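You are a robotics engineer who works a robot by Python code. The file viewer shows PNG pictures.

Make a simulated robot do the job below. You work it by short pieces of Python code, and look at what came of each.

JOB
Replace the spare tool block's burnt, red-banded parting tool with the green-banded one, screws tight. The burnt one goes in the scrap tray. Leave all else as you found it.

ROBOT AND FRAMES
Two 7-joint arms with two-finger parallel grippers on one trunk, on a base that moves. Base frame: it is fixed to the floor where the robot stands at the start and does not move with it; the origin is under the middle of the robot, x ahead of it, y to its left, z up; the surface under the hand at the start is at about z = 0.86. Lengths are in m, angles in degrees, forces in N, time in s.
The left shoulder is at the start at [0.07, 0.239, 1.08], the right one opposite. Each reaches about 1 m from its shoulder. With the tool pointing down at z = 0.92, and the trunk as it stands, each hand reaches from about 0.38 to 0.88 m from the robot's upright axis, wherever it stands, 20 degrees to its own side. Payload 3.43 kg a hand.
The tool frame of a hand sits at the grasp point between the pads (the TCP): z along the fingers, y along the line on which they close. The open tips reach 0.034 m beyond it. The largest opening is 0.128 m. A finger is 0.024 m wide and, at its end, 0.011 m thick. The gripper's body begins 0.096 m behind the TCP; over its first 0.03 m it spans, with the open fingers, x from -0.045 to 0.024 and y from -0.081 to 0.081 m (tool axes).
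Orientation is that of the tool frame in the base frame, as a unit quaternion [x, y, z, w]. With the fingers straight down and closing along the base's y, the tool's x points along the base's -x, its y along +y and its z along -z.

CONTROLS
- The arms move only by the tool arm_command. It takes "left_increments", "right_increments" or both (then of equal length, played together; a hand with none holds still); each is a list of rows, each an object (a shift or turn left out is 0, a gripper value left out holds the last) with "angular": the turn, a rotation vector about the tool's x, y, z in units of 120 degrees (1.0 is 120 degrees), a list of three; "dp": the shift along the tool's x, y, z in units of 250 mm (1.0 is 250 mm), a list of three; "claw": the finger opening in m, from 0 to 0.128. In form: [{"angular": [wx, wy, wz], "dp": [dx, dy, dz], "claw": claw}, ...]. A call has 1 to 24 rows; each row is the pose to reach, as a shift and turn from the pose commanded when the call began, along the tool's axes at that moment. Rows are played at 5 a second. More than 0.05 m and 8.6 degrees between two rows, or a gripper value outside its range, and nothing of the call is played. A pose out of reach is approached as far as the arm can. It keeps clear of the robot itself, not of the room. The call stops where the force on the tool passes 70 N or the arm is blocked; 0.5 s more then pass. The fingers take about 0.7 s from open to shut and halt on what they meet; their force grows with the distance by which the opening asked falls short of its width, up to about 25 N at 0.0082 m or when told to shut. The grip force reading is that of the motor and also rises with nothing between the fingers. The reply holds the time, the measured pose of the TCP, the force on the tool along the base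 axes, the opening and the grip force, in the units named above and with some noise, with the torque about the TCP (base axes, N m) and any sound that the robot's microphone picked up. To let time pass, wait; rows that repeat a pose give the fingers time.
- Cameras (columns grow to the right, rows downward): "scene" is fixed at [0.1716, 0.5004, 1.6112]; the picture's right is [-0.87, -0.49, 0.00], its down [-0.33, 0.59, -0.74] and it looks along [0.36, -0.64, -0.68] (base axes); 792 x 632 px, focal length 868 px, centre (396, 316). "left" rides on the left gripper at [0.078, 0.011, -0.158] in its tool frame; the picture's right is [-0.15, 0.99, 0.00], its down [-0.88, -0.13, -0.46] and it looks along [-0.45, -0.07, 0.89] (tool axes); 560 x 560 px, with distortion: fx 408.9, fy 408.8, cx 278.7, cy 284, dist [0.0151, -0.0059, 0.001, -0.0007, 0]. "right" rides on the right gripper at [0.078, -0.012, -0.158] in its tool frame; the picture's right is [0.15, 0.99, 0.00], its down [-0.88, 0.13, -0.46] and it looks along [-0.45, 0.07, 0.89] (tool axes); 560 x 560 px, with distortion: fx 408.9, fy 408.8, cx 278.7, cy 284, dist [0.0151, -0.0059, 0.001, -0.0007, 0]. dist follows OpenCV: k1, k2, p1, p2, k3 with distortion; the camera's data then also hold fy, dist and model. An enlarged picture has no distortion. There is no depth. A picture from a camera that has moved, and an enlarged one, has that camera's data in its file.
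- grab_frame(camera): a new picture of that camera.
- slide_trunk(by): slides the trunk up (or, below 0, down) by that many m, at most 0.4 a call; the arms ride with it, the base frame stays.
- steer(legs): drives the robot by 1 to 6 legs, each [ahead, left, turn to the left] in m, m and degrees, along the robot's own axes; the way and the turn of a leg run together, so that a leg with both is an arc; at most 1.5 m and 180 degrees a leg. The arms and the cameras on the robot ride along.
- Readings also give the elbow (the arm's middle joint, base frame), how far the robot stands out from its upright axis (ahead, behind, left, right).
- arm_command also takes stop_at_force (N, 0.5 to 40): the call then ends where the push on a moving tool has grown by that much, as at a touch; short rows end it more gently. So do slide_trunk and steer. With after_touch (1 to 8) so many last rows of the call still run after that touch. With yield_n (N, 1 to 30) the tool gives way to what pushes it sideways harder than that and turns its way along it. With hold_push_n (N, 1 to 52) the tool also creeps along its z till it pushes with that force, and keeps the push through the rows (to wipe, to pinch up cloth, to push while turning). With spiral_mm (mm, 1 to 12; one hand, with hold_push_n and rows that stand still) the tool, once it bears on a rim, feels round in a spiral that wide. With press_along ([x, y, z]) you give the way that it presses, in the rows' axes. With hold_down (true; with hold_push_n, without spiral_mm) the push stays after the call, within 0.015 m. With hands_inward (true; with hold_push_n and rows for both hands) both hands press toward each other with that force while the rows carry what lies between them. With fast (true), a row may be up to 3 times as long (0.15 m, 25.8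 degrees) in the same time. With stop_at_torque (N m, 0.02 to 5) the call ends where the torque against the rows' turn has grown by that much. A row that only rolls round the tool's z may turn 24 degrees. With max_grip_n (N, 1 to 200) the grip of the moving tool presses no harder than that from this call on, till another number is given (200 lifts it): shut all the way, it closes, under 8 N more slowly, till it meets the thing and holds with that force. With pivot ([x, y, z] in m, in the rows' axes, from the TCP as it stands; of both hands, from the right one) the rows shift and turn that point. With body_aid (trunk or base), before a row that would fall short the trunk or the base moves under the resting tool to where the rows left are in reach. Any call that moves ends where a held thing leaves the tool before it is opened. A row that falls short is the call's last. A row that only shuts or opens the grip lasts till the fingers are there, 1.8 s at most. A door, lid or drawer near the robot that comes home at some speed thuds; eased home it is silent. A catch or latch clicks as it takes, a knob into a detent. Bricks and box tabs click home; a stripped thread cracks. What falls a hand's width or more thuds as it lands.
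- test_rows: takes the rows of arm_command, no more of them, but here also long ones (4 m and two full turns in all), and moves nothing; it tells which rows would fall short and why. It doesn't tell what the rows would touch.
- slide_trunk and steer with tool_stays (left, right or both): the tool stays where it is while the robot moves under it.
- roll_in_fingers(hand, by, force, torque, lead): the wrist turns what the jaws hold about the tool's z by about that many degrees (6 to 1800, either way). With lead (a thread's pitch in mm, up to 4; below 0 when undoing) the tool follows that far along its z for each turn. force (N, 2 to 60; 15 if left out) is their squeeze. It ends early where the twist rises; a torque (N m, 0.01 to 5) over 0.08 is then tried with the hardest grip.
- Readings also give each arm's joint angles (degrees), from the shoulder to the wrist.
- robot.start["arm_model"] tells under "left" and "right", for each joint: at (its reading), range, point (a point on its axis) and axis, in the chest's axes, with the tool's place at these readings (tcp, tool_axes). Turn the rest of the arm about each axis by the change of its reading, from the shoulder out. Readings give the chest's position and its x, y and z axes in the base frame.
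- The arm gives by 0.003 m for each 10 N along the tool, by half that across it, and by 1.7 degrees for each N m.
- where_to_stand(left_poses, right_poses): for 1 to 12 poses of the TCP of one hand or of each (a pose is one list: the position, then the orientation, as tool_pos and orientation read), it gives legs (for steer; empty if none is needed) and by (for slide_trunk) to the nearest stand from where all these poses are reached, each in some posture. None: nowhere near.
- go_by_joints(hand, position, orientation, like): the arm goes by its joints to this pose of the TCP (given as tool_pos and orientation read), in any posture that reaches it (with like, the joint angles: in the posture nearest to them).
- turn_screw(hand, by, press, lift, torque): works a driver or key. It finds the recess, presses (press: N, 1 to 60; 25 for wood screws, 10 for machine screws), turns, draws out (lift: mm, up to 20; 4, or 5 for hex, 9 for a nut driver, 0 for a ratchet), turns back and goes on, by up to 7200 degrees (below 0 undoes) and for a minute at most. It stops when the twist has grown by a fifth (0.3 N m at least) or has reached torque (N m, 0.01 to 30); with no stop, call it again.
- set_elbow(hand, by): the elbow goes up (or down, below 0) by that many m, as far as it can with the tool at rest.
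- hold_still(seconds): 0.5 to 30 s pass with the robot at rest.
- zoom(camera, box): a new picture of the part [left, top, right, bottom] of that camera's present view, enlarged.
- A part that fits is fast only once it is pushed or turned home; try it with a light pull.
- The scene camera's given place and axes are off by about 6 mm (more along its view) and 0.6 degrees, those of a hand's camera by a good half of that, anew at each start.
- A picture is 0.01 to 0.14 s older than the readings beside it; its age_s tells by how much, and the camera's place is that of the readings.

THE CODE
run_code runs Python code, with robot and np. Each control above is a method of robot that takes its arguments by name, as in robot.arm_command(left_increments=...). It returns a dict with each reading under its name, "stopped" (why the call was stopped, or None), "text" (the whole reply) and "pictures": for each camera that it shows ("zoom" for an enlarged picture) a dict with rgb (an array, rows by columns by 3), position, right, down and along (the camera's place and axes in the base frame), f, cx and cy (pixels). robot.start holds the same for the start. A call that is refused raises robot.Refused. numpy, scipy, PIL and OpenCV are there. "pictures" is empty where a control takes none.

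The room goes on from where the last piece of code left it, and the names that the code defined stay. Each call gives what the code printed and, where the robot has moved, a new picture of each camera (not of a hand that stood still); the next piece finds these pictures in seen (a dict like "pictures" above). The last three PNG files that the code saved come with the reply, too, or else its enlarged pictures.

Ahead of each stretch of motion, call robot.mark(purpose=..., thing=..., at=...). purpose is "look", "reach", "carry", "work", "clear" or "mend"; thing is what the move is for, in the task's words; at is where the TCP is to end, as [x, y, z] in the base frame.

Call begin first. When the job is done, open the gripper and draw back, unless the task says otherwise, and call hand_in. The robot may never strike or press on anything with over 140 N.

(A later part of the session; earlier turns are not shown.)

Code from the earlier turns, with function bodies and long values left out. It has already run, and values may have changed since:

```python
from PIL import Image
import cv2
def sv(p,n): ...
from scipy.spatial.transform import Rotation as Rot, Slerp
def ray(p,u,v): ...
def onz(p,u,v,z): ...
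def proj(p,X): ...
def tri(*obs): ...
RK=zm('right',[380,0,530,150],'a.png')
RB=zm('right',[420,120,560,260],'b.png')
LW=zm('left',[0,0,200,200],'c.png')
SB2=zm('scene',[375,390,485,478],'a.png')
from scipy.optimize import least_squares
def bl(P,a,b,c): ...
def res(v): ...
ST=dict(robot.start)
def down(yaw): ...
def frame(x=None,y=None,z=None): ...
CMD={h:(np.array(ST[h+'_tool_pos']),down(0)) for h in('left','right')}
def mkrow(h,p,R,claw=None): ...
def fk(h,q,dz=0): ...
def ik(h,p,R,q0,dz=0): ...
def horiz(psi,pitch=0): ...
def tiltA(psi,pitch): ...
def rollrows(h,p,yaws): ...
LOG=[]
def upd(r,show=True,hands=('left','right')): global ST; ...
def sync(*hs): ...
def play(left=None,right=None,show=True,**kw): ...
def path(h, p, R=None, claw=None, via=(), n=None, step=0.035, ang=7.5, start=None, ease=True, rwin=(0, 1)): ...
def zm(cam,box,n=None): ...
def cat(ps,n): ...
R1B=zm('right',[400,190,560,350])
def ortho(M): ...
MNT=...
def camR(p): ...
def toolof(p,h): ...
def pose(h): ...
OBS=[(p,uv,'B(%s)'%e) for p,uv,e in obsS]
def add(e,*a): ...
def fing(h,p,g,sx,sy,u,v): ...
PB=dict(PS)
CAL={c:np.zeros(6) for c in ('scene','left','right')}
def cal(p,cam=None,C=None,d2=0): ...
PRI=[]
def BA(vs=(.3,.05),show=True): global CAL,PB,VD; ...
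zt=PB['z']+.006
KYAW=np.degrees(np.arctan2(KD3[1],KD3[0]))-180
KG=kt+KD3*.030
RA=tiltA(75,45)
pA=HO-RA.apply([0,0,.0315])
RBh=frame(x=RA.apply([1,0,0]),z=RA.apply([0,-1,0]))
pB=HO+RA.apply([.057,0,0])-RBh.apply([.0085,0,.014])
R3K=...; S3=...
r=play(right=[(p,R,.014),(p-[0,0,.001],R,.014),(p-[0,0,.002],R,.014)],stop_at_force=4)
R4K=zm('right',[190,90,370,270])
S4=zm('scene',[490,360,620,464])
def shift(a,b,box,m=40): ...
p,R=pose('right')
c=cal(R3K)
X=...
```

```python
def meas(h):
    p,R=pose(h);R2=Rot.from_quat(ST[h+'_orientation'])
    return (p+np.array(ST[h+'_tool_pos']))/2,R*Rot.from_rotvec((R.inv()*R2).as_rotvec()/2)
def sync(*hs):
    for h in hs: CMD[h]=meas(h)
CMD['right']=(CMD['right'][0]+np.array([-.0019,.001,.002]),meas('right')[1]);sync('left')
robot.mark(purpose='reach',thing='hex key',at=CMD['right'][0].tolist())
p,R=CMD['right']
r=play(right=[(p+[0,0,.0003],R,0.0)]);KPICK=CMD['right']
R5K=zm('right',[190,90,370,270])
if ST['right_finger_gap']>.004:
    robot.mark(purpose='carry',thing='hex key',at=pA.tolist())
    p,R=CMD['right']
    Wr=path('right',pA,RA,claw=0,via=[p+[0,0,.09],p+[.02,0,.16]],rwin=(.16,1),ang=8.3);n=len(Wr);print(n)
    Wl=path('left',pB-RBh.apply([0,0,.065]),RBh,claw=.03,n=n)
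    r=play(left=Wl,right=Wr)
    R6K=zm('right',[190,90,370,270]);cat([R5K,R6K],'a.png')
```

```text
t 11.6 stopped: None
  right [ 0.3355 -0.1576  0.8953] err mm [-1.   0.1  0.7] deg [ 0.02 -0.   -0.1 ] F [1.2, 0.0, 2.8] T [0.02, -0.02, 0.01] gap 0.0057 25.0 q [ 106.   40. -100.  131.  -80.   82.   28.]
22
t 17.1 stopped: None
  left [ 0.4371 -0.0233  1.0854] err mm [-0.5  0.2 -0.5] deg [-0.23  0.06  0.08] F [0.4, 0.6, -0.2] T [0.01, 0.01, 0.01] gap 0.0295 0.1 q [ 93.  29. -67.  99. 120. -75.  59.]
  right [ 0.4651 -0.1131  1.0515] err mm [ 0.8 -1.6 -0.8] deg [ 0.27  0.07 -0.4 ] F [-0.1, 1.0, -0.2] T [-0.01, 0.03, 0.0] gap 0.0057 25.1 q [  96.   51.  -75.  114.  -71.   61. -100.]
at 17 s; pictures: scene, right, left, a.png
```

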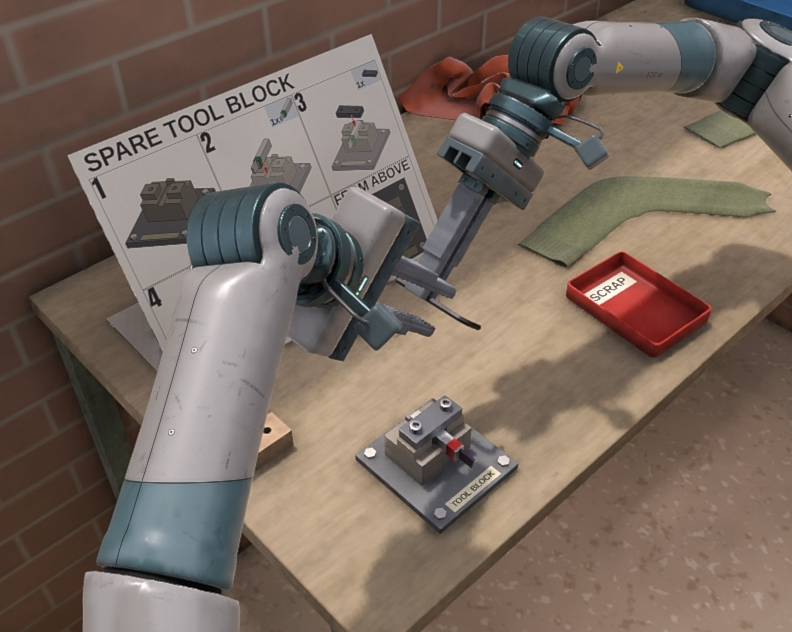

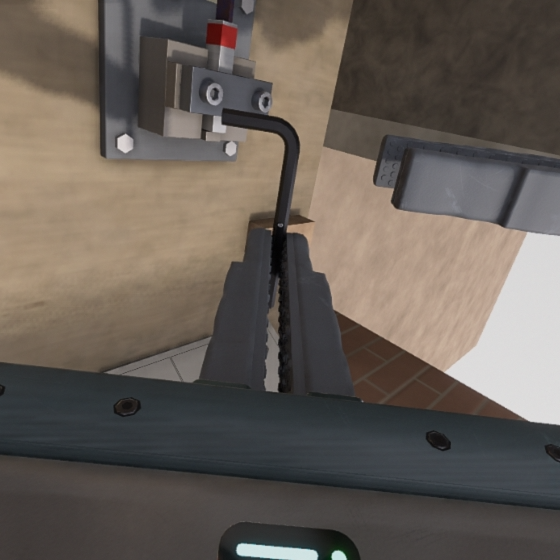

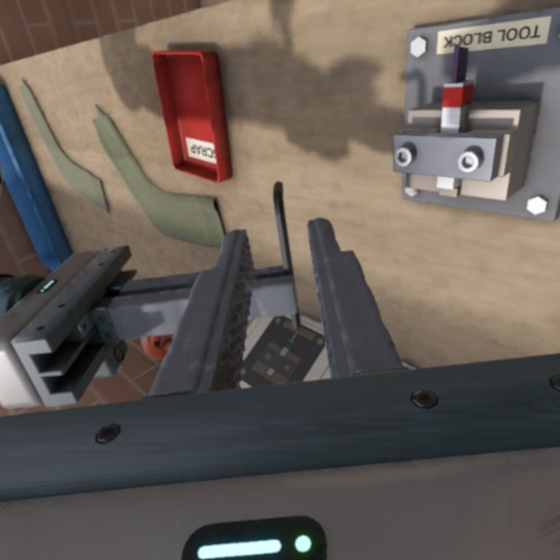

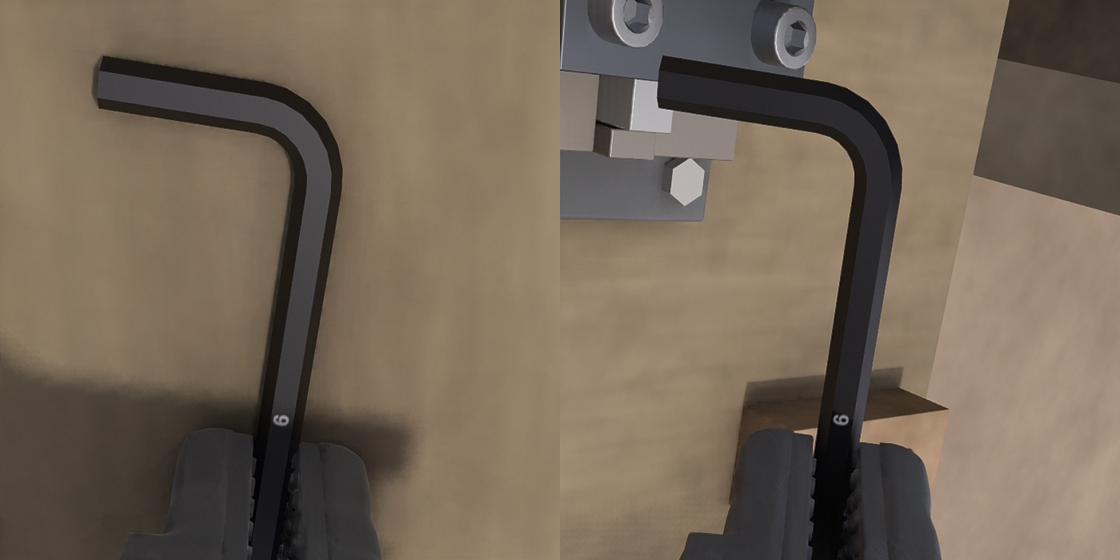

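```python
R6B=zm('right',[100,0,280,180]);L6B=zm('left',[380,30,560,220]);R6F=zm('right',[360,120,460,220]);L6K=zm('left',[215,170,345,300])
cat([R6B,L6B],'a.png');cat([R6F,L6K],'b.png')
R6S=zm('right',[185,50,278,143]);L6S=zm('left',[390,110,490,210]);cat([R6S,L6S],'c.png')
```

```text
at 17 s; pictures: a.png, b.png, c.png
```

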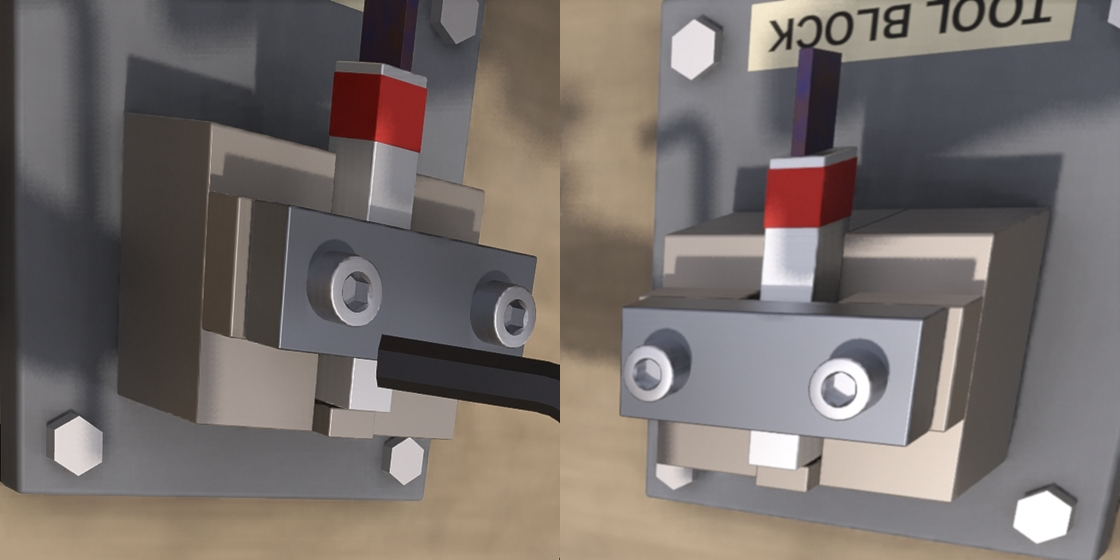

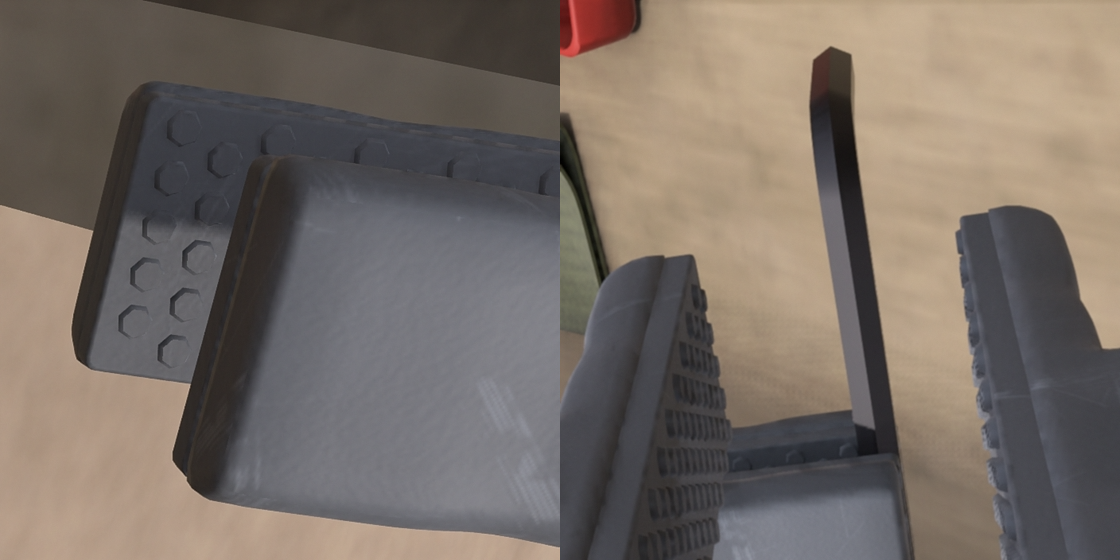

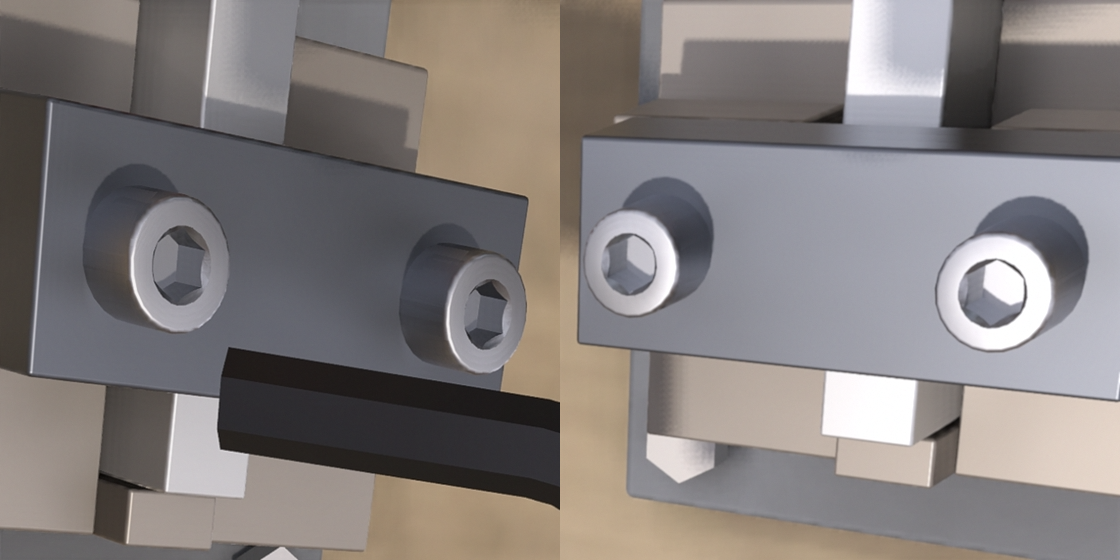

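```python
for pp in (RK,RB,LW): pp['poses']={pp['cam']:toolof(pp,pp['cam'])}
def addv(p,L):
    for e,u,v in L: OBS.append((p,(u,v),'B(%s)'%e))
addv(R6B,[('qb,-qw,qz',78,446),('qb,qw,qz',406,461),('bf,-bw,bz',210,123),('bb,-bw,bz',197,423),('bf,bw,bz',485,190),('bb,bw,bz',453,438),('bf,-bw,pz',126,113),('bb,-bw,pz',118,394),('b0,-tw,t1',375,143),('b0,tw,t1',421,152)])
addv(R6S,[('-ca,-cw,c1',49,100),('ca,-cw,c1',31,373),('-ca,cw,c1',528,198),('0,-sy,hz',180,263),('0,sy,hz',486,313),('tb,-tw,t1',165,491),('tb,tw,t1',244,498)])
addv(L6B,[('qf,-qw,qz',134,49),('qb,qw,qz',482,517),('bf,-bw,bz',106,235),('bf,bw,bz',433,234),('bb,bw,bz',391,499),('bf,bw,pz',489,209),('bb,bw,pz',445,459),('-ca,cw,c1',362,320),('ca,cw,c1',346,445),('b0,-tw,t1',204,226),('b0,tw,t1',259,227)])
addv(L6S,[('-ca,-cw,c1',23,139),('ca,-cw,c1',19,342),('0,-sy,hz',71,263),('0,sy,hz',435,293),('tb,-tw,t1',263,435),('tb,tw,t1',352,444)])
add("T('right',kax,kay,kaz)",(R6K,102,56),(L6K,272,46));PB.update(kax=.067,kay=-.032,kaz=.031);PRI[:]=['(kaz-.031)/.0004']
fing('left',L6K,.0298,1,-1,134,254);fing('left',L6K,.0298,1,1,400,215);fing('left',R6F,.0298,1,1,146,82);fing('left',R6F,.0298,-1,1,86,369)
def pk(p,h): return (h,*np.round(p['poses'][h][0],4))
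def tp(p,h,V=None):
    d=(VD if V is None else V).get(pk(p,h),np.zeros(6));a,R=p['poses'][h]
    return a+d[:3]/1000,R.as_matrix()@cv2.Rodrigues(np.radians(d[3:]))[0]
def cal(p,C=None,V=None,at=None):
    cam=p['cam'];d=(C or CAL)[cam]
    if cam=='scene':
        if 'M' not in p: p['M']=camR(p)
        o,M=p['position'],p['M']
    else:
        a,R=at or tp(p,cam,V);o,M=a+R@MNT[cam][0],R@MNT[cam][1]
    M2=M@cv2.Rodrigues(np.radians(d[3:]))[0]
    return {**p,'position':o+M@d[:3]/1000,'right':M2[:,0],'down':M2[:,1],'along':M2[:,2]}
def intool(p): return cal(p,at=(np.zeros(3),np.eye(3)))
VD={}
def BA(vs=(.8,.12),show=True):
    global PB,CAL,VD
    ks=list(PB);sc=np.array([1 if k=='yaw' else 1000 for k in ks]);cs=list(CAL)
    views=sorted({pk(p,p['cam']) for p,_,_ in OBS if p['cam']!='scene'}|{pk(p,e.split("'")[1]) for p,_,e in OBS if e[0]=='T'})
    code=[compile(e,'e','eval') for _,_,e in OBS]
    def unpack(v):
        n=len(ks);return dict(zip(ks,v[:n]/sc)),dict(zip(cs,v[n:n+18].reshape(3,6))),dict(zip(views,v[n+18:].reshape(-1,6)))
    def f(v):
        P,C,V=unpack(v);out=[];cache={}
        for (p,uv,e),co in zip(OBS,code):
            def T(h,*x): a,R=tp(p,h,V);return a+R@x
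            X=eval(co,{'A':np.array,'B':lambda a,b,c:bl(P,a,b,c),'T':T},P)
            if id(p) not in cache: cache[id(p)]=cal(p,C,V)
            q=cache[id(p)];Y=X-q['position'];Z=Y@q['along']
            out+=[(Y@q['right']-(uv[0]-q['cx'])/q['f']*Z)*1000/.2,(Y@q['down']-(uv[1]-q['cy'])/q['f']*Z)*1000/.2]
        for c in cs: out+=list(C[c]/(np.array([4,4,7,.5,.5,.5]) if c=='scene' else np.array([2.5,2.5,3.5,.3,.3,.3])))
        for d in V.values(): out+=list(d/np.repeat(vs,3))
        out+=[eval(e,{},P) for e in PRI]
        return np.array(out)
    r=least_squares(f,np.r_[np.array(list(PB.values()))*sc,np.concatenate([CAL[c] for c in cs]),np.concatenate([VD.get(k,np.zeros(6)) for k in views])],max_nfev=6)
    PB,CAL,VD=unpack(r.x);sd=np.sqrt(np.diag(np.linalg.pinv(r.jac.T@r.jac)))
    if show:
        print({k:round(float(v*s),2) for (k,v),s in zip(PB.items(),sc)});print('sd',{k:round(float(s),2) for k,s in zip(ks,sd) if k in('x','y','z','yaw')});print(CAL)
        for k,d in VD.items(): print(k[0],np.array(k[1:]),d.round(2))
    e=r.fun[:2*len(OBS)].reshape(-1,2)*.2;print('rms mm',np.sqrt((e**2).mean()),[(OBS[i][2],OBS[i][0]['cam'],e[i].round(2)) for i in np.argsort(-np.abs(e).max(1))[:5]])
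BA()
c=intool(R6K);print([onz(c,u,v,PB['kaz']) for u,v in [(102,56),(100,108),(342,180),(292,180),(304,420),(256,420),(262,84),(250,131)]])
a,Ra=tp(R6K,'right');b,Rb=tp(L6K,'left');print(a-CMD['right'][0],b-CMD['left'][0]);print(Rb.T@Ra)
print(Rb.T@(a+Ra@[PB['kax']-.00346,0,PB['kaz']]-b))
```

```text
{'x': 421.94, 'y': -26.99, 'yaw': -17.68, 'pw': 59.36, 'pb': 53.49, 'pf': -74.89, 'pz': 9.46, 'bw': 36.54, 'bb': 31.38, 'bf': -24.77, 'bz': 43.22, 'sw': 36.51, 'sa': 12.58, 'sz': 53.96, 'si': 10.83, 'cw': 33.57, 'ca': 12.57, 'c0': 54.41, 'c1': 66.7, 'sy': 21.86, 'hz': 74.62, 'tw': 5.94, 'tb': 24.61, 'tf': -41.56, 't0': 39.74, 't1': 54.94, 'b0': -28.05, 'b1': -39.6, 'tip': -60.96, 'k0': 42.02, 'k1': 54.45, 'z': 860.22, 'k6x': 345.66, 'k6y': -143.39, 'qf': -63.05, 'qb': 42.91, 'qw': 47.84, 'qz': 13.04, 'w1x': 597.51, 'w1y': 79.24, 'w2x': 585.39, 'w2y': 41.05, 'wz': 884.75, 'fw': 11.85, 'fe': 0.67, 'kax': 64.92, 'kay': -32.11, 'kaz': 31.18}
sd {'x': 0.37, 'y': 0.37, 'yaw': 0.07, 'z': 0.58}
{'scene': array([ 2.9048,  2.5381, -4.687 ,  0.0328,  0.0351,  0.3091]), 'left': array([-0.9747,  0.9929, -1.728 , -0.1248, -0.0208,  0.0228]), 'right': array([ 2.7694, -0.9052, -3.3375,  0.2458, -0.278 ,  0.2134])}
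left [ 0.4371 -0.0233  1.0854] [-0.   -0.65 -0.47  0.05 -0.05  0.05]
left [0.5096 0.1939 1.0968] [ 0.19 -0.93  0.49 -0.02  0.02  0.  ]
left [0.6182 0.1939 1.0978] [ 0.25 -0.32  0.01  0.03 -0.03 -0.04]
right [ 0.3418 -0.1593  0.9452] [-0.36  0.81  0.6   0.02  0.02 -0.06]
right [ 0.3499 -0.2486  1.0541] [ 0.39  0.15  0.56  0.09 -0.03 -0.01]
right [ 0.4598 -0.2493  1.0543] [-0.47  0.31 -0.15 -0.03  0.01 -0.  ]
right [ 0.4651 -0.1131  1.0515] [ 0.17  0.59 -1.01  0.03  0.01 -0.01]
rms mm 0.2084348488258649 [('B(bf,-bw,pz)', 'right', array([-0.86, -0.54])), ('B(pf,-pw,pz)', 'scene', array([ 0.41, -0.74])), ("T('left',1*fw,1*(0.014900+fe),.034)", 'right', array([0.36, 0.7 ])), ('B(tip,0,k0)', 'scene', array([0.63, 0.06])), ('B(tip,0,k1)', 'scene', array([-0.63, -0.06]))]
[array([ 0.0648, -0.0321,  0.0312]), array([ 0.058 , -0.0318,  0.0312]), array([0.0532, 0.0037, 0.0312]), array([ 0.0522, -0.0035,  0.0312]), array([0.0165, 0.0037, 0.0312]), array([ 0.0155, -0.0038,  0.0312]), array([ 0.0644, -0.0096,  0.0312]), array([ 0.058 , -0.0104,  0.0312])]
[ 0.001  -0.001  -0.0018] [-0.0005 -0.0004 -0.0009]
[[ 1.     -0.0085 -0.0031]
 [ 0.003  -0.009   1.    ]
 [-0.0085 -0.9999 -0.009 ]]
[0.0114 0.0007 0.0792]
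at 17 s; pictures: none, as the robot has not moved
```

```python
CMD['right']=(a,Rot.from_matrix(Ra));CMD['left']=(b,Rot.from_matrix(Rb))
KC=a+Ra@[.0613,0,PB['kaz']];RBh=frame(x=Ra[:,0],z=-Ra[:,1]);pB=KC-RBh.apply([.008,0,.014])
robot.mark(purpose='reach',thing='hex key',at=pB.tolist())
r=play(left=path('left',pB,RBh,claw=.022,n=6)+[(pB,RBh,.022),(pB,RBh,0.0)])
print(ST['right_wrist_force'],ST['right_finger_gap'])
HOA,HOB=CMD['right'],CMD['left']
R7K=zm('right',[190,90,370,270]);L7K=zm('left',[225,175,335,285]);cat([R7K,L7K],'a.png')
```

```text
t 19.3 stopped: None
  left [ 0.4216 -0.0664  1.0399] err mm [-0.7  1.2  1.3] deg [ 0.24  0.13 -0.08] F [0.1, 0.2, 0.3] T [0.01, -0.02, 0.01] gap 0.0052 24.5 q [ 90.  25. -70. 102. 115. -70.  62.]
[-0.8, -1.1, 0.4] 0.0057
at 19 s; pictures: scene, left, a.png
```

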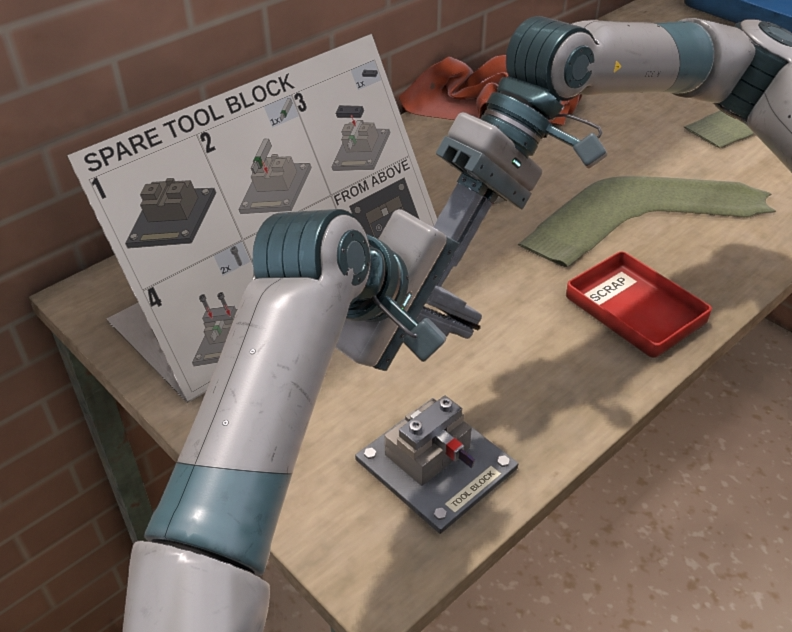

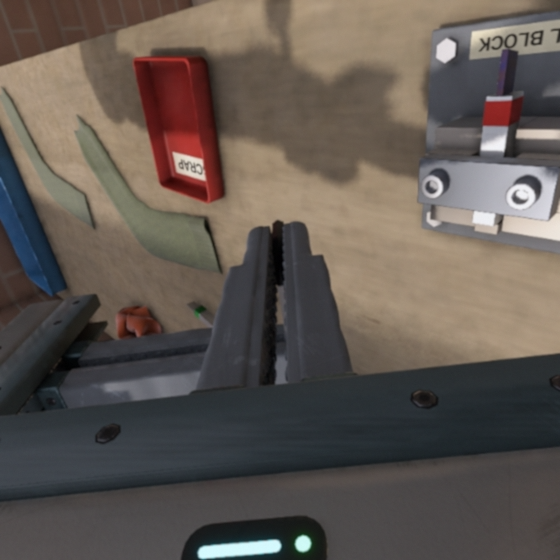

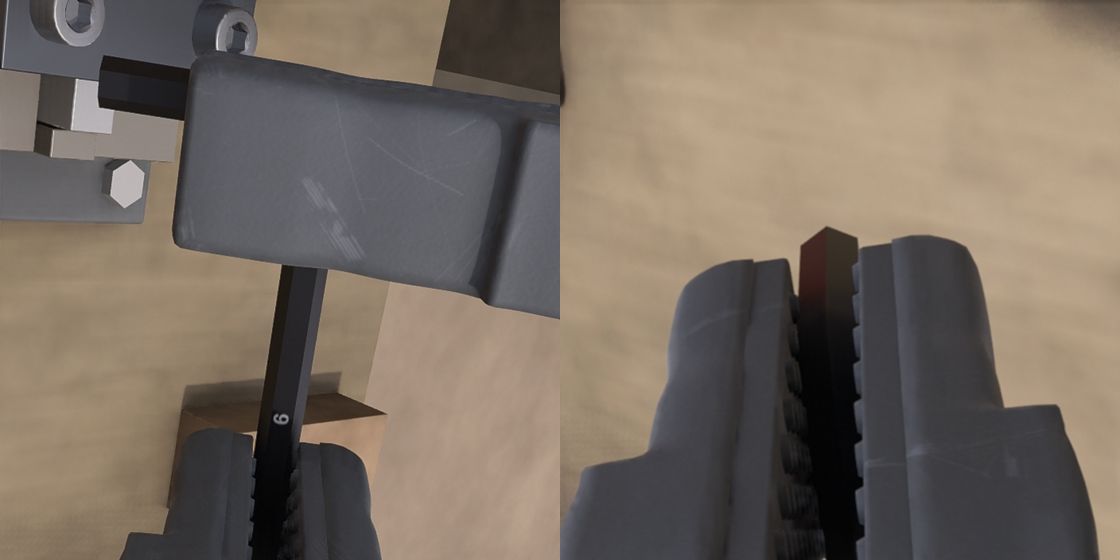

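```python
def rect(p,C,yaw,half=.008,N=400,c=None):
    c=c or cal(p);t=np.radians(yaw);ea=np.array([np.cos(t),np.sin(t),0]);eb=np.array([-np.sin(t),np.cos(t),0])
    g=np.linspace(half,-half,N);X=C+g[:,None,None]*ea+g[None,:,None]*eb
    uv=proj(c,X.reshape(-1,3)).reshape(N,N,2).astype(np.float32);return cv2.remap(p['rgb'],uv[...,0],uv[...,1],cv2.INTER_CUBIC)
def hexov(im,ang=0,half=.008,r=.0036):
    im=im.copy();N=im.shape[0];s=N/2/half
    for k in range(6):
        t=np.radians(ang+60*k);f=lambda q:(int(round(N/2-np.sin(t)*q*s)),int(round(N/2-np.cos(t)*q*s)))
        cv2.line(im,f(r+.0003),f(r+.003),(255,0,0),1)
    cv2.circle(im,(N//2,N//2),int(.0065*s),(0,255,0),1);return im
SC=lambda i:bl(PB,0,PB['sy']*(1 if i==1 else -1),PB['hz'])
Image.fromarray(np.vstack([np.hstack([hexov(rect(p,SC(i),PB['yaw'])) for p in (SB2,R1B,R6S,L6S)]) for i in (1,2)])).save('a.png')
c=intool(L7K);print([onz(c,u,v,.046) for u,v in [(267,226),(240,243),(298,237)]])
KTIP=np.array([.008,0,.046])
def keypose(tip,yaw): R=down(yaw);return np.array(tip)-R.apply(KTIP),R
def ease(n): t=np.arange(1,n+1)/n;return t-.35*np.sin(2*np.pi*t)/(2*np.pi)
def bez(C,s):
    Q=np.array(C,float)
    while len(Q)>1: Q=Q[:-1]*(1-s)+Q[1:]*s
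    return Q[0]
Y0=PB['yaw']-180
pW=np.array([.42,-.205,1.02]);pa,Ra_=CMD['right'];pb,Rb_=CMD['left']
Wr=[(pa,Ra_,.022)]+path('right',pW,Ra_,claw=.022,via=[pa-Ra_.apply([0,0,.06])],n=9);Wr+=[Wr[-1]]*(24-len(Wr))
pe,Re=keypose(SC(2)+[0,0,.008],Y0);tl=(Rb_*down(-15).inv()).as_rotvec()
Wl=[(pb,Rb_,0)]*5+[(bez([pb,pe+[0,0,.06],pe+[0,0,.04],pe],s),Rot.from_rotvec(tl*(1-s))*down(-15+(Y0+15)*s),0) for s in ease(19)]
def cloud(h,p,R,key=False,g=.02):
    G=lambda x,y,z:np.stack(np.meshgrid(*[np.linspace(*v,max(2,int(abs(v[1]-v[0])/.008))) for v in (x,y,z)]),-1).reshape(-1,3);s=1 if h=='left' else -1
    P=[G((-.012,.012),(-g/2-.02,g/2+.02),(-.096,.034)),G((-.045,.024),(-.081,.081),(-.15,-.096)),G((-.045,.045),(-.045,.045),(-.29,-.15)),G((.055,.115),(s*.012-.025,s*.012+.025),(-.2,-.145))]
    if key: P.append(G((-.085,.012),(-.003,.003),(.011,.017)))
    return p+R.apply(np.vstack(P))
from scipy.spatial import cKDTree
def clear(Wl,Wr,key=True): return [round(cKDTree(cloud('left',l[0],l[1],key,.006)).query(cloud('right',r[0],r[1]))[0].min()*1000) for l,r in zip(Wl,Wr)]
print(clear(Wl,Wr));print(clear([keypose(SC(2)-[0,0,.004],y) for y in range(0,360,20)],[Wr[-1]]*18))
def mkrows(h,L):
    out=[];prev=np.zeros(3)
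    for w in L:
        r=mkrow(h,*w);v=np.array(r['angular']);n=np.linalg.norm(v)
        if n>1e-6: v=min([v,v-3*v/n,v+3*v/n],key=lambda u:np.linalg.norm(u-prev))
        r['angular']=v.tolist();prev=v;out.append(r)
    return out
print(robot.test_rows(left_increments=mkrows('left',Wl),right_increments=mkrows('right',Wr))['text'])
```

```text
[array([0.0103, 0.0001, 0.046 ]), array([ 0.0089, -0.003 ,  0.046 ]), array([0.0087, 0.0031, 0.046 ])]
[3, 4, 12, 23, 29, 34, 36, 43, 52, 60, 56, 51, 46, 48, 58, 73, 83, 85, 88, 91, 89, 82, 74, 68]
[60, 60, 72, 66, 56, 50, 60, 78, 61, 60, 54, 50, 63, 51, 50, 63, 50, 54]
every row is in reach
at 19 s; pictures: scene, a.png
```

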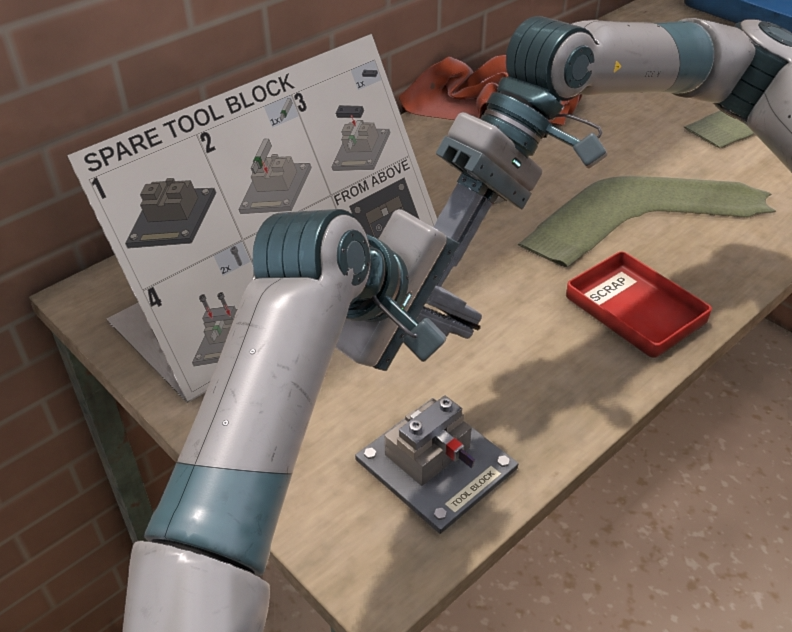

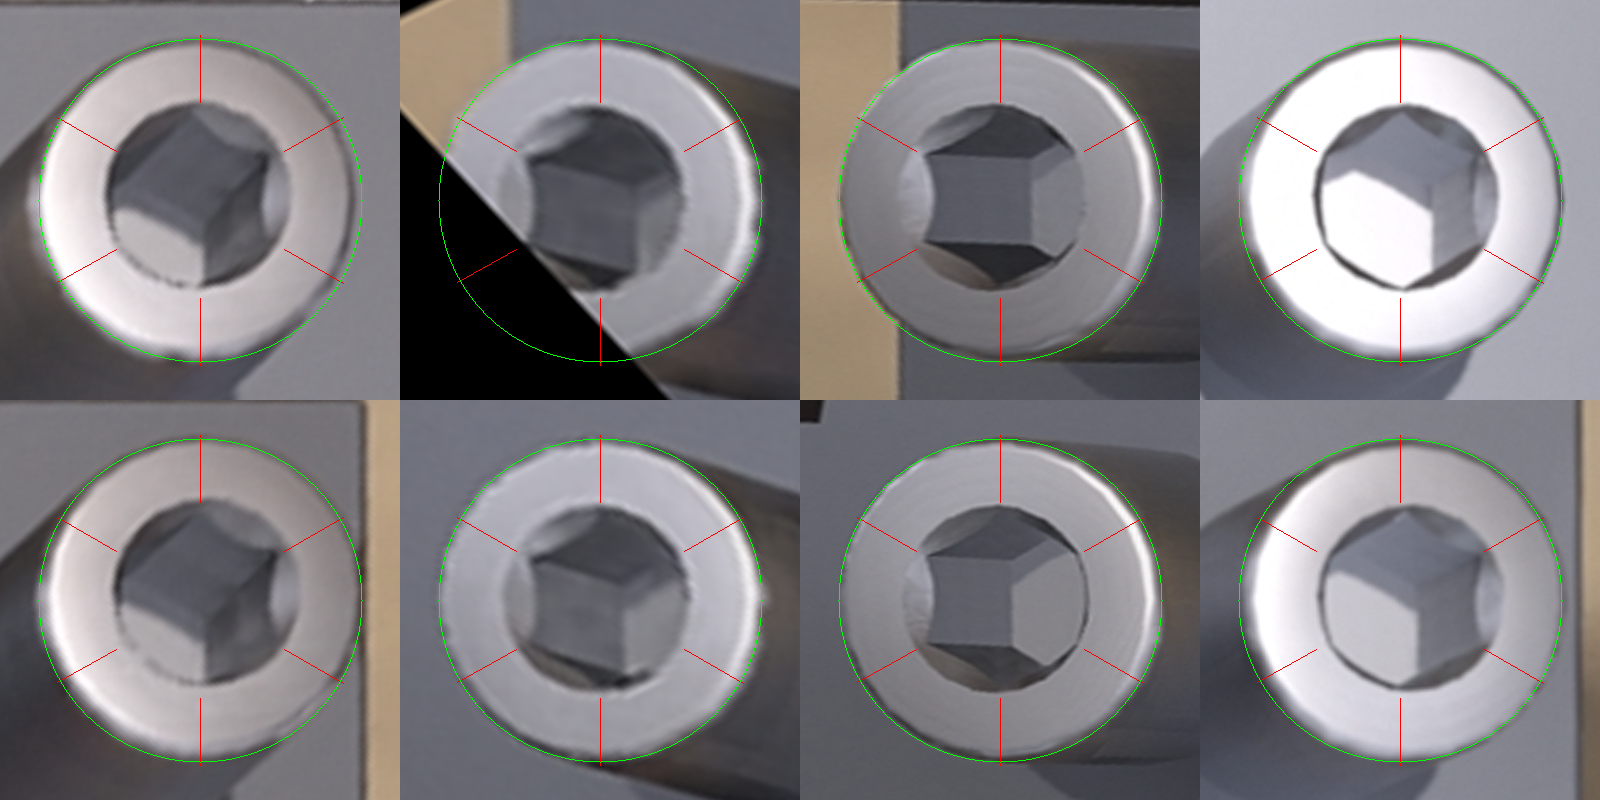

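```python
def play(left=None,right=None,show=True,**kw):
    a={h+'_increments':mkrows(h,L) for h,L in (('left',left),('right',right)) if L is not None}
    r=robot.arm_command(**a,**kw)
    for h,L in (('left',left),('right',right)):
        if L is not None: CMD[h]=(np.array(L[-1][0],float),L[-1][1])
    hs=[h for h,L in (('left',left),('right',right)) if L is not None]
    upd(r,show,hs)
    ex=[l for l in r['text'].split('\n') if not l.startswith(('left_','right_','time_s','trunk tr','robot x','stands out','chest '))]
    if ex: print('   >>',ex)
    if r['stopped']: sync(*hs)
    return r
robot.mark(purpose='carry',thing='hex key',at=pe.tolist())
r=play(left=Wl,right=Wr,fast=True)
def zat(cam,X,w=93,n=None):
    p=robot.grab_frame(camera=cam)['pictures'][cam];p['cam']=cam;p['poses']={h:pose(h) for h in('left','right')}
    u,v=proj(cal(p),X);H,W_=p['rgb'].shape[:2];hh=w*H/W_
    u=np.clip(u,w/2,W_-w/2);v=np.clip(v,hh/2,H-hh/2)
    return zm(cam,[u-w/2,v-hh/2,u+w/2,v+hh/2],n)
R8=zat('right',bl(PB,0,0,.072),100);L8=zat('left',bl(PB,0,0,.07),160);S8=zat('scene',bl(PB,0,0,.075),110);cat([R8,L8,S8],'a.png')
```

```text
t 25.3 stopped: None
  left [ 0.4065 -0.0442  0.99  ] err mm [-1.1  1.1  1.2] deg [0.06 0.07 0.03] F [0.6, 0.9, 0.1] T [-0.02, 0.04, 0.02] gap 0.0052 25.0 q [ 101.   11.  -81.  100.  103.  -99. -106.]
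  right [ 0.4199 -0.2055  1.0208] err mm [-0.1 -0.5  0.8] deg [-0.28 -0.07  0.68] F [0.0, -0.1, -0.5] T [0.01, 0.0, -0.01] gap 0.0219 0.1 q [  92.   65.  -74.  120.  -65.   63. -111.]
   >> ["left joints allow a turn about the tool's z of: [60.0, -320.0]", "right joints allow a turn about the tool's z of: [310.0, -60.0]"]
at 25 s; pictures: scene, right, left, a.png
```

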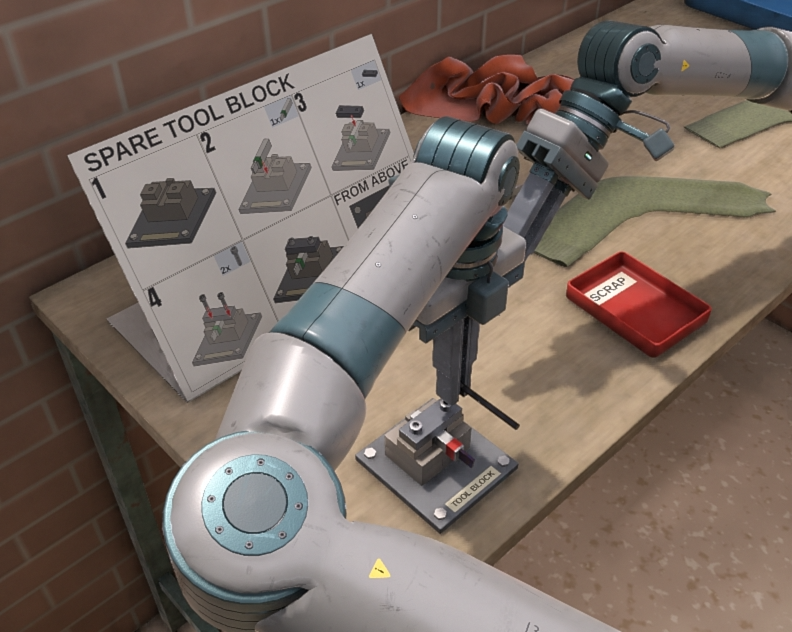

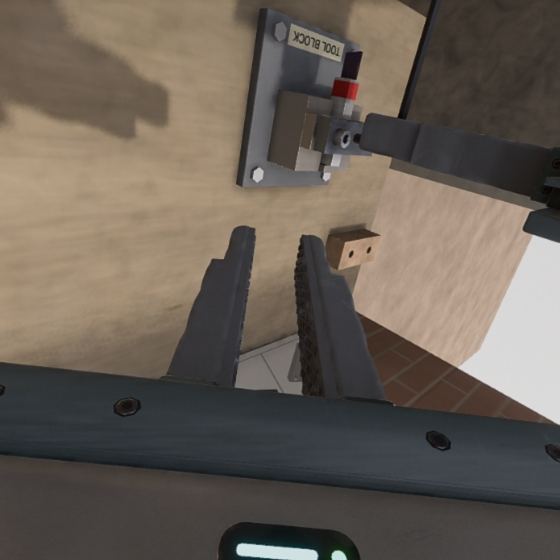

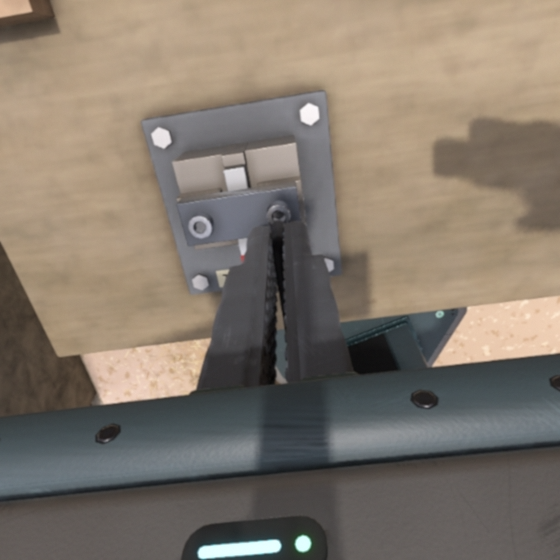

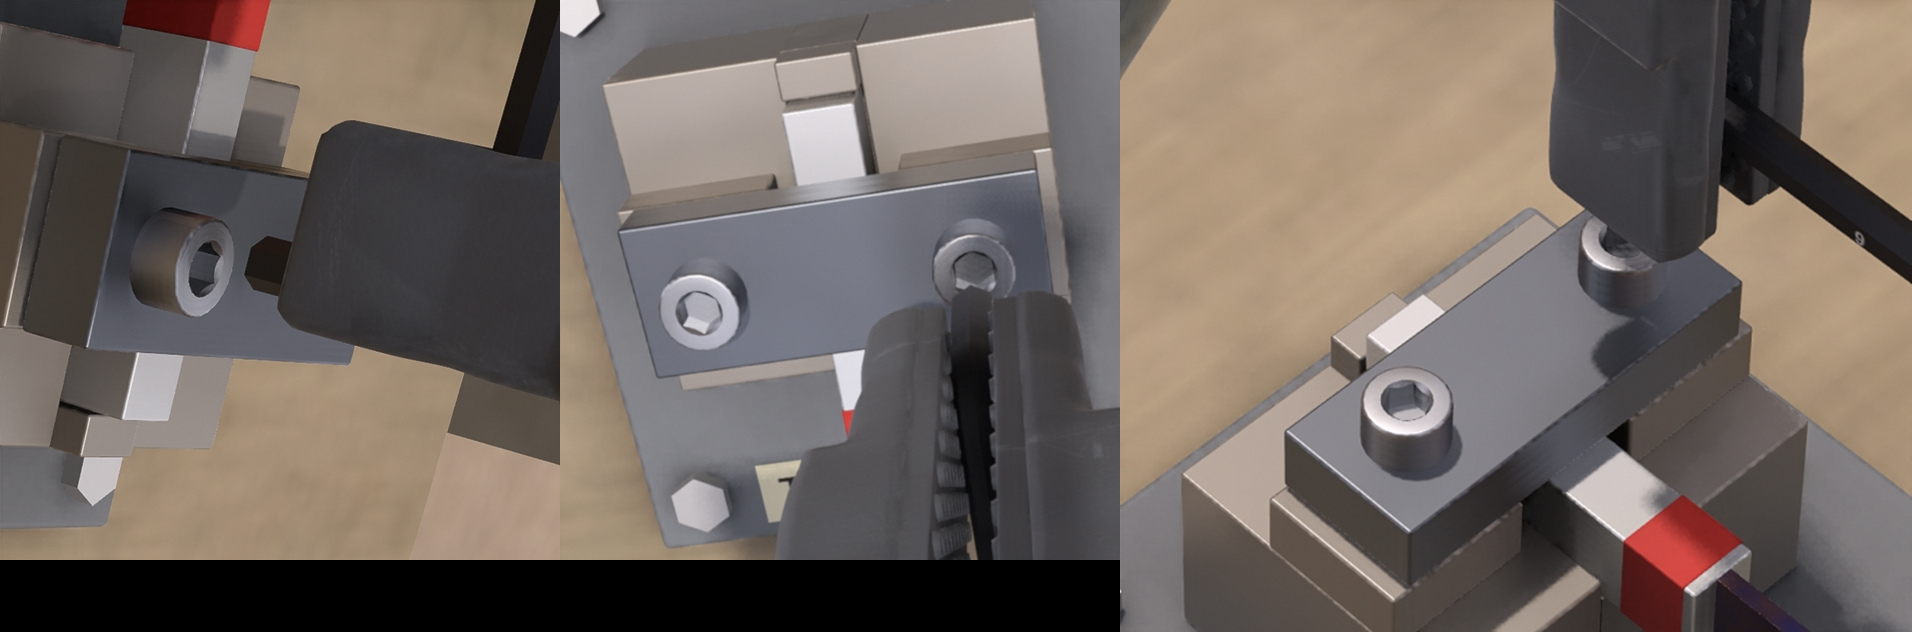

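```python
addv(R8,[('-ca,-cw,c1',128,151),('ca,-cw,c1',89,346),('ca,cw,c1',350,364),('0,-sy,hz',205,267),('tb,-tw,t1',124,418),('tb,tw,t1',168,421),('b0,-tw,t1',208,42),('b0,tw,t1',259,51),('bf,bw,bz',300,86),('bb,bw,bz',212,448)])
addv(L8,[('ca,cw,c1',60,232),('ca,-cw,c1',476,170),('-ca,cw,c1',98,377),('0,sy,hz',140,312),('0,-sy,hz',414,273),('bb,bw,bz',45,85),('bb,-bw,bz',474,19),('tb,tw,t1',223,113),('tb,-tw,t1',294,103),('qf,qw,qz',140,507)])
PB.update(kx=.007,kz=.046)
add("T('left',kx-.00346,0,kz)",(R8,266,235));add("T('left',kx-.00173,.003,kz)",(R8,250,246));add("T('left',kx+.00173,.003,kz)",(R8,244,273),(L7K,298,237));add("T('left',kx+.00346,0,kz)",(R8,254,290),(L8,412,286),(L7K,267,226))
BA()
b,Rb=tp(L8,'left');KTIP=np.array([PB['kx'],0,PB['kz']]);print('tip - socket',(b+Rb@KTIP-SC(2))*1000,np.degrees((Rot.from_matrix(Rb)*down(PB['yaw']-180).inv()).as_rotvec()),(b-CMD['left'][0])*1000)
print(proj(cal(S8),b+Rb@(KTIP+[-.045,-.003,-.0321])))
```

```text
{'x': 421.83, 'y': -26.93, 'yaw': -17.7, 'pw': 59.36, 'pb': 53.53, 'pf': -74.87, 'pz': 9.45, 'bw': 36.51, 'bb': 31.44, 'bf': -24.76, 'bz': 43.21, 'sw': 36.5, 'sa': 12.58, 'sz': 54.0, 'si': 10.81, 'cw': 33.55, 'ca': 12.57, 'c0': 54.45, 'c1': 66.75, 'sy': 21.87, 'hz': 74.65, 'tw': 5.92, 'tb': 24.65, 'tf': -41.57, 't0': 39.77, 't1': 55.0, 'b0': -28.02, 'b1': -39.61, 'tip': -60.96, 'k0': 42.06, 'k1': 54.5, 'z': 860.19, 'k6x': 345.55, 'k6y': -143.31, 'qf': -63.05, 'qb': 42.94, 'qw': 47.84, 'qz': 13.09, 'w1x': 597.42, 'w1y': 79.3, 'w2x': 585.29, 'w2y': 41.12, 'wz': 884.85, 'fw': 11.84, 'fe': 0.67, 'kax': 64.93, 'kay': -32.1, 'kaz': 31.19, 'kx': 6.62, 'kz': 46.87}
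sd {'x': 0.32, 'y': 0.32, 'yaw': 0.07, 'z': 0.52}
{'scene': array([ 3.1809,  2.4793, -4.7876,  0.0262,  0.0243,  0.3288]), 'left': array([-0.9814,  1.0251, -1.6994, -0.1152, -0.0255,  0.0148]), 'right': array([ 2.8242, -0.945 , -3.3224,  0.2346, -0.2915,  0.2147])}
left [ 0.4065 -0.0442  0.99  ] [ 0.11 -0.46 -0.07  0.01  0.02 -0.04]
left [ 0.4216 -0.0664  1.0399] [-0.  0.  0. -0.  0.  0.]
left [ 0.4371 -0.0233  1.0854] [-0.11 -0.57 -0.45  0.05 -0.05  0.07]
left [0.5096 0.1939 1.0968] [ 0.11 -0.84  0.57 -0.03  0.01  0.02]
left [0.6182 0.1939 1.0978] [ 0.21 -0.28 -0.01  0.02 -0.02 -0.03]
right [ 0.3418 -0.1593  0.9452] [-0.49  0.89  0.59  0.02  0.03 -0.06]
right [ 0.3499 -0.2486  1.0541] [ 0.26  0.21  0.57  0.08 -0.02 -0.01]
right [ 0.4199 -0.2055  1.0208] [ 0.62  0.01 -0.08  0.01 -0.04  0.  ]
right [ 0.4598 -0.2493  1.0543] [-0.59  0.36 -0.12 -0.04  0.03  0.  ]
right [ 0.4651 -0.1131  1.0515] [ 0.04  0.65 -0.97  0.03  0.01 -0.01]
rms mm 0.19675355359889302 [('B(bf,-bw,pz)', 'right', array([-0.86, -0.54])), ('B(pf,-pw,pz)', 'scene', array([ 0.4 , -0.73])), ("T('left',1*fw,1*(0.014900+fe),.034)", 'right', array([0.36, 0.7 ])), ('B(tip,0,k0)', 'scene', array([0.63, 0.06])), ('B(tip,0,k1)', 'scene', array([-0.63, -0.06]))]
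tip - socket [-2.2709  1.1143  8.2268] [0.0613 0.051  0.0931] [-1.0415  0.6885  1.1134]
[748.0215 244.3375]
at 25 s; pictures: none, as the robot has not moved
```

```python
CMD['left']=(b,Rot.from_matrix(Rb))
def keylines(tip=None):
    t=KTIP if tip is None else tip;L=[]
    for k in range(6):
        c_,s_=.00346*np.cos(k*np.pi/3),.00346*np.sin(k*np.pi/3)
        L.append(t+np.array([[-.092,s_,-.0321-c_],[-.02,s_,-.0321-c_]]))
    return L
def ov(p,lines,c=None,col=(0,255,0)):
    im=p['rgb'].copy();c=c or cal(p)
    for L in lines: cv2.polylines(im,[np.round(proj(c,np.array(L))*16).astype(np.int32)],False,col,1,cv2.LINE_AA,4)
    return {'rgb':im}
X=b+Rb@(KTIP+[-.055,0,-.0321]);R8b=zat('right',X,130);S8b=zat('scene',X,90)
LL=[b+l@Rb.T for l in keylines()];cat([ov(R8b,LL),ov(S8b,LL)],'a.png')
```

```text
at 25 s; pictures: a.png
```

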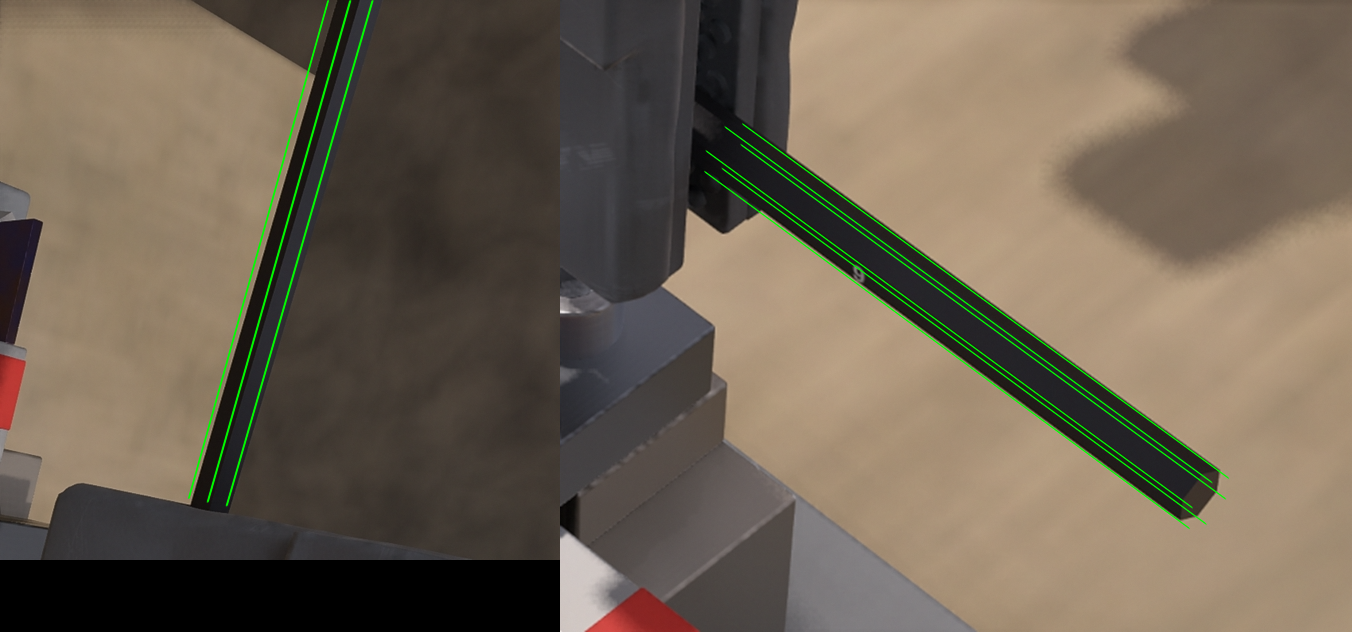

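```python
KP=.9
def keypose(tip,yaw): R=down(yaw)*Rot.from_euler('y',KP,degrees=True);return np.array(tip)-R.apply(KTIP),R
def tipof(P): return P[0]+P[1].apply(KTIP)
Y0=PB['yaw']-180
W=[(*keypose(SC(2)+[0,0,d/1000],Y0),0) for d in (5.5,3,1.5,.5,-.5,-1.5,-2.5,-3.3,-4,-4.6,-5.2)]
robot.mark(purpose='work',thing='right clamp screw',at=W[-1][0].tolist())
r=play(left=W,stop_at_force=4)
print((tipof(meas('left'))-SC(2))*1000)
R9=zat('right',bl(PB,0,0,.072),100);L9=zat('left',bl(PB,0,0,.07),160);cat([R9,L9],'a.png')
```

```text
t 27.8 stopped: None
  left [ 0.4085 -0.0455  0.9781] err mm [0.3 0.  1.7] deg [ 0.17 -0.07 -0.  ] F [-1.0, -2.5, 1.9] T [-0.09, 0.0, -0.04] gap 0.0052 25.5 q [ 100.   11.  -82.  102.  101.  -98. -106.]
   >> ["left joints allow a turn about the tool's z of: [60.0, -320.0]"]
[-0.0862 -0.1551 -4.2053]
at 28 s; pictures: scene, left, a.png
```

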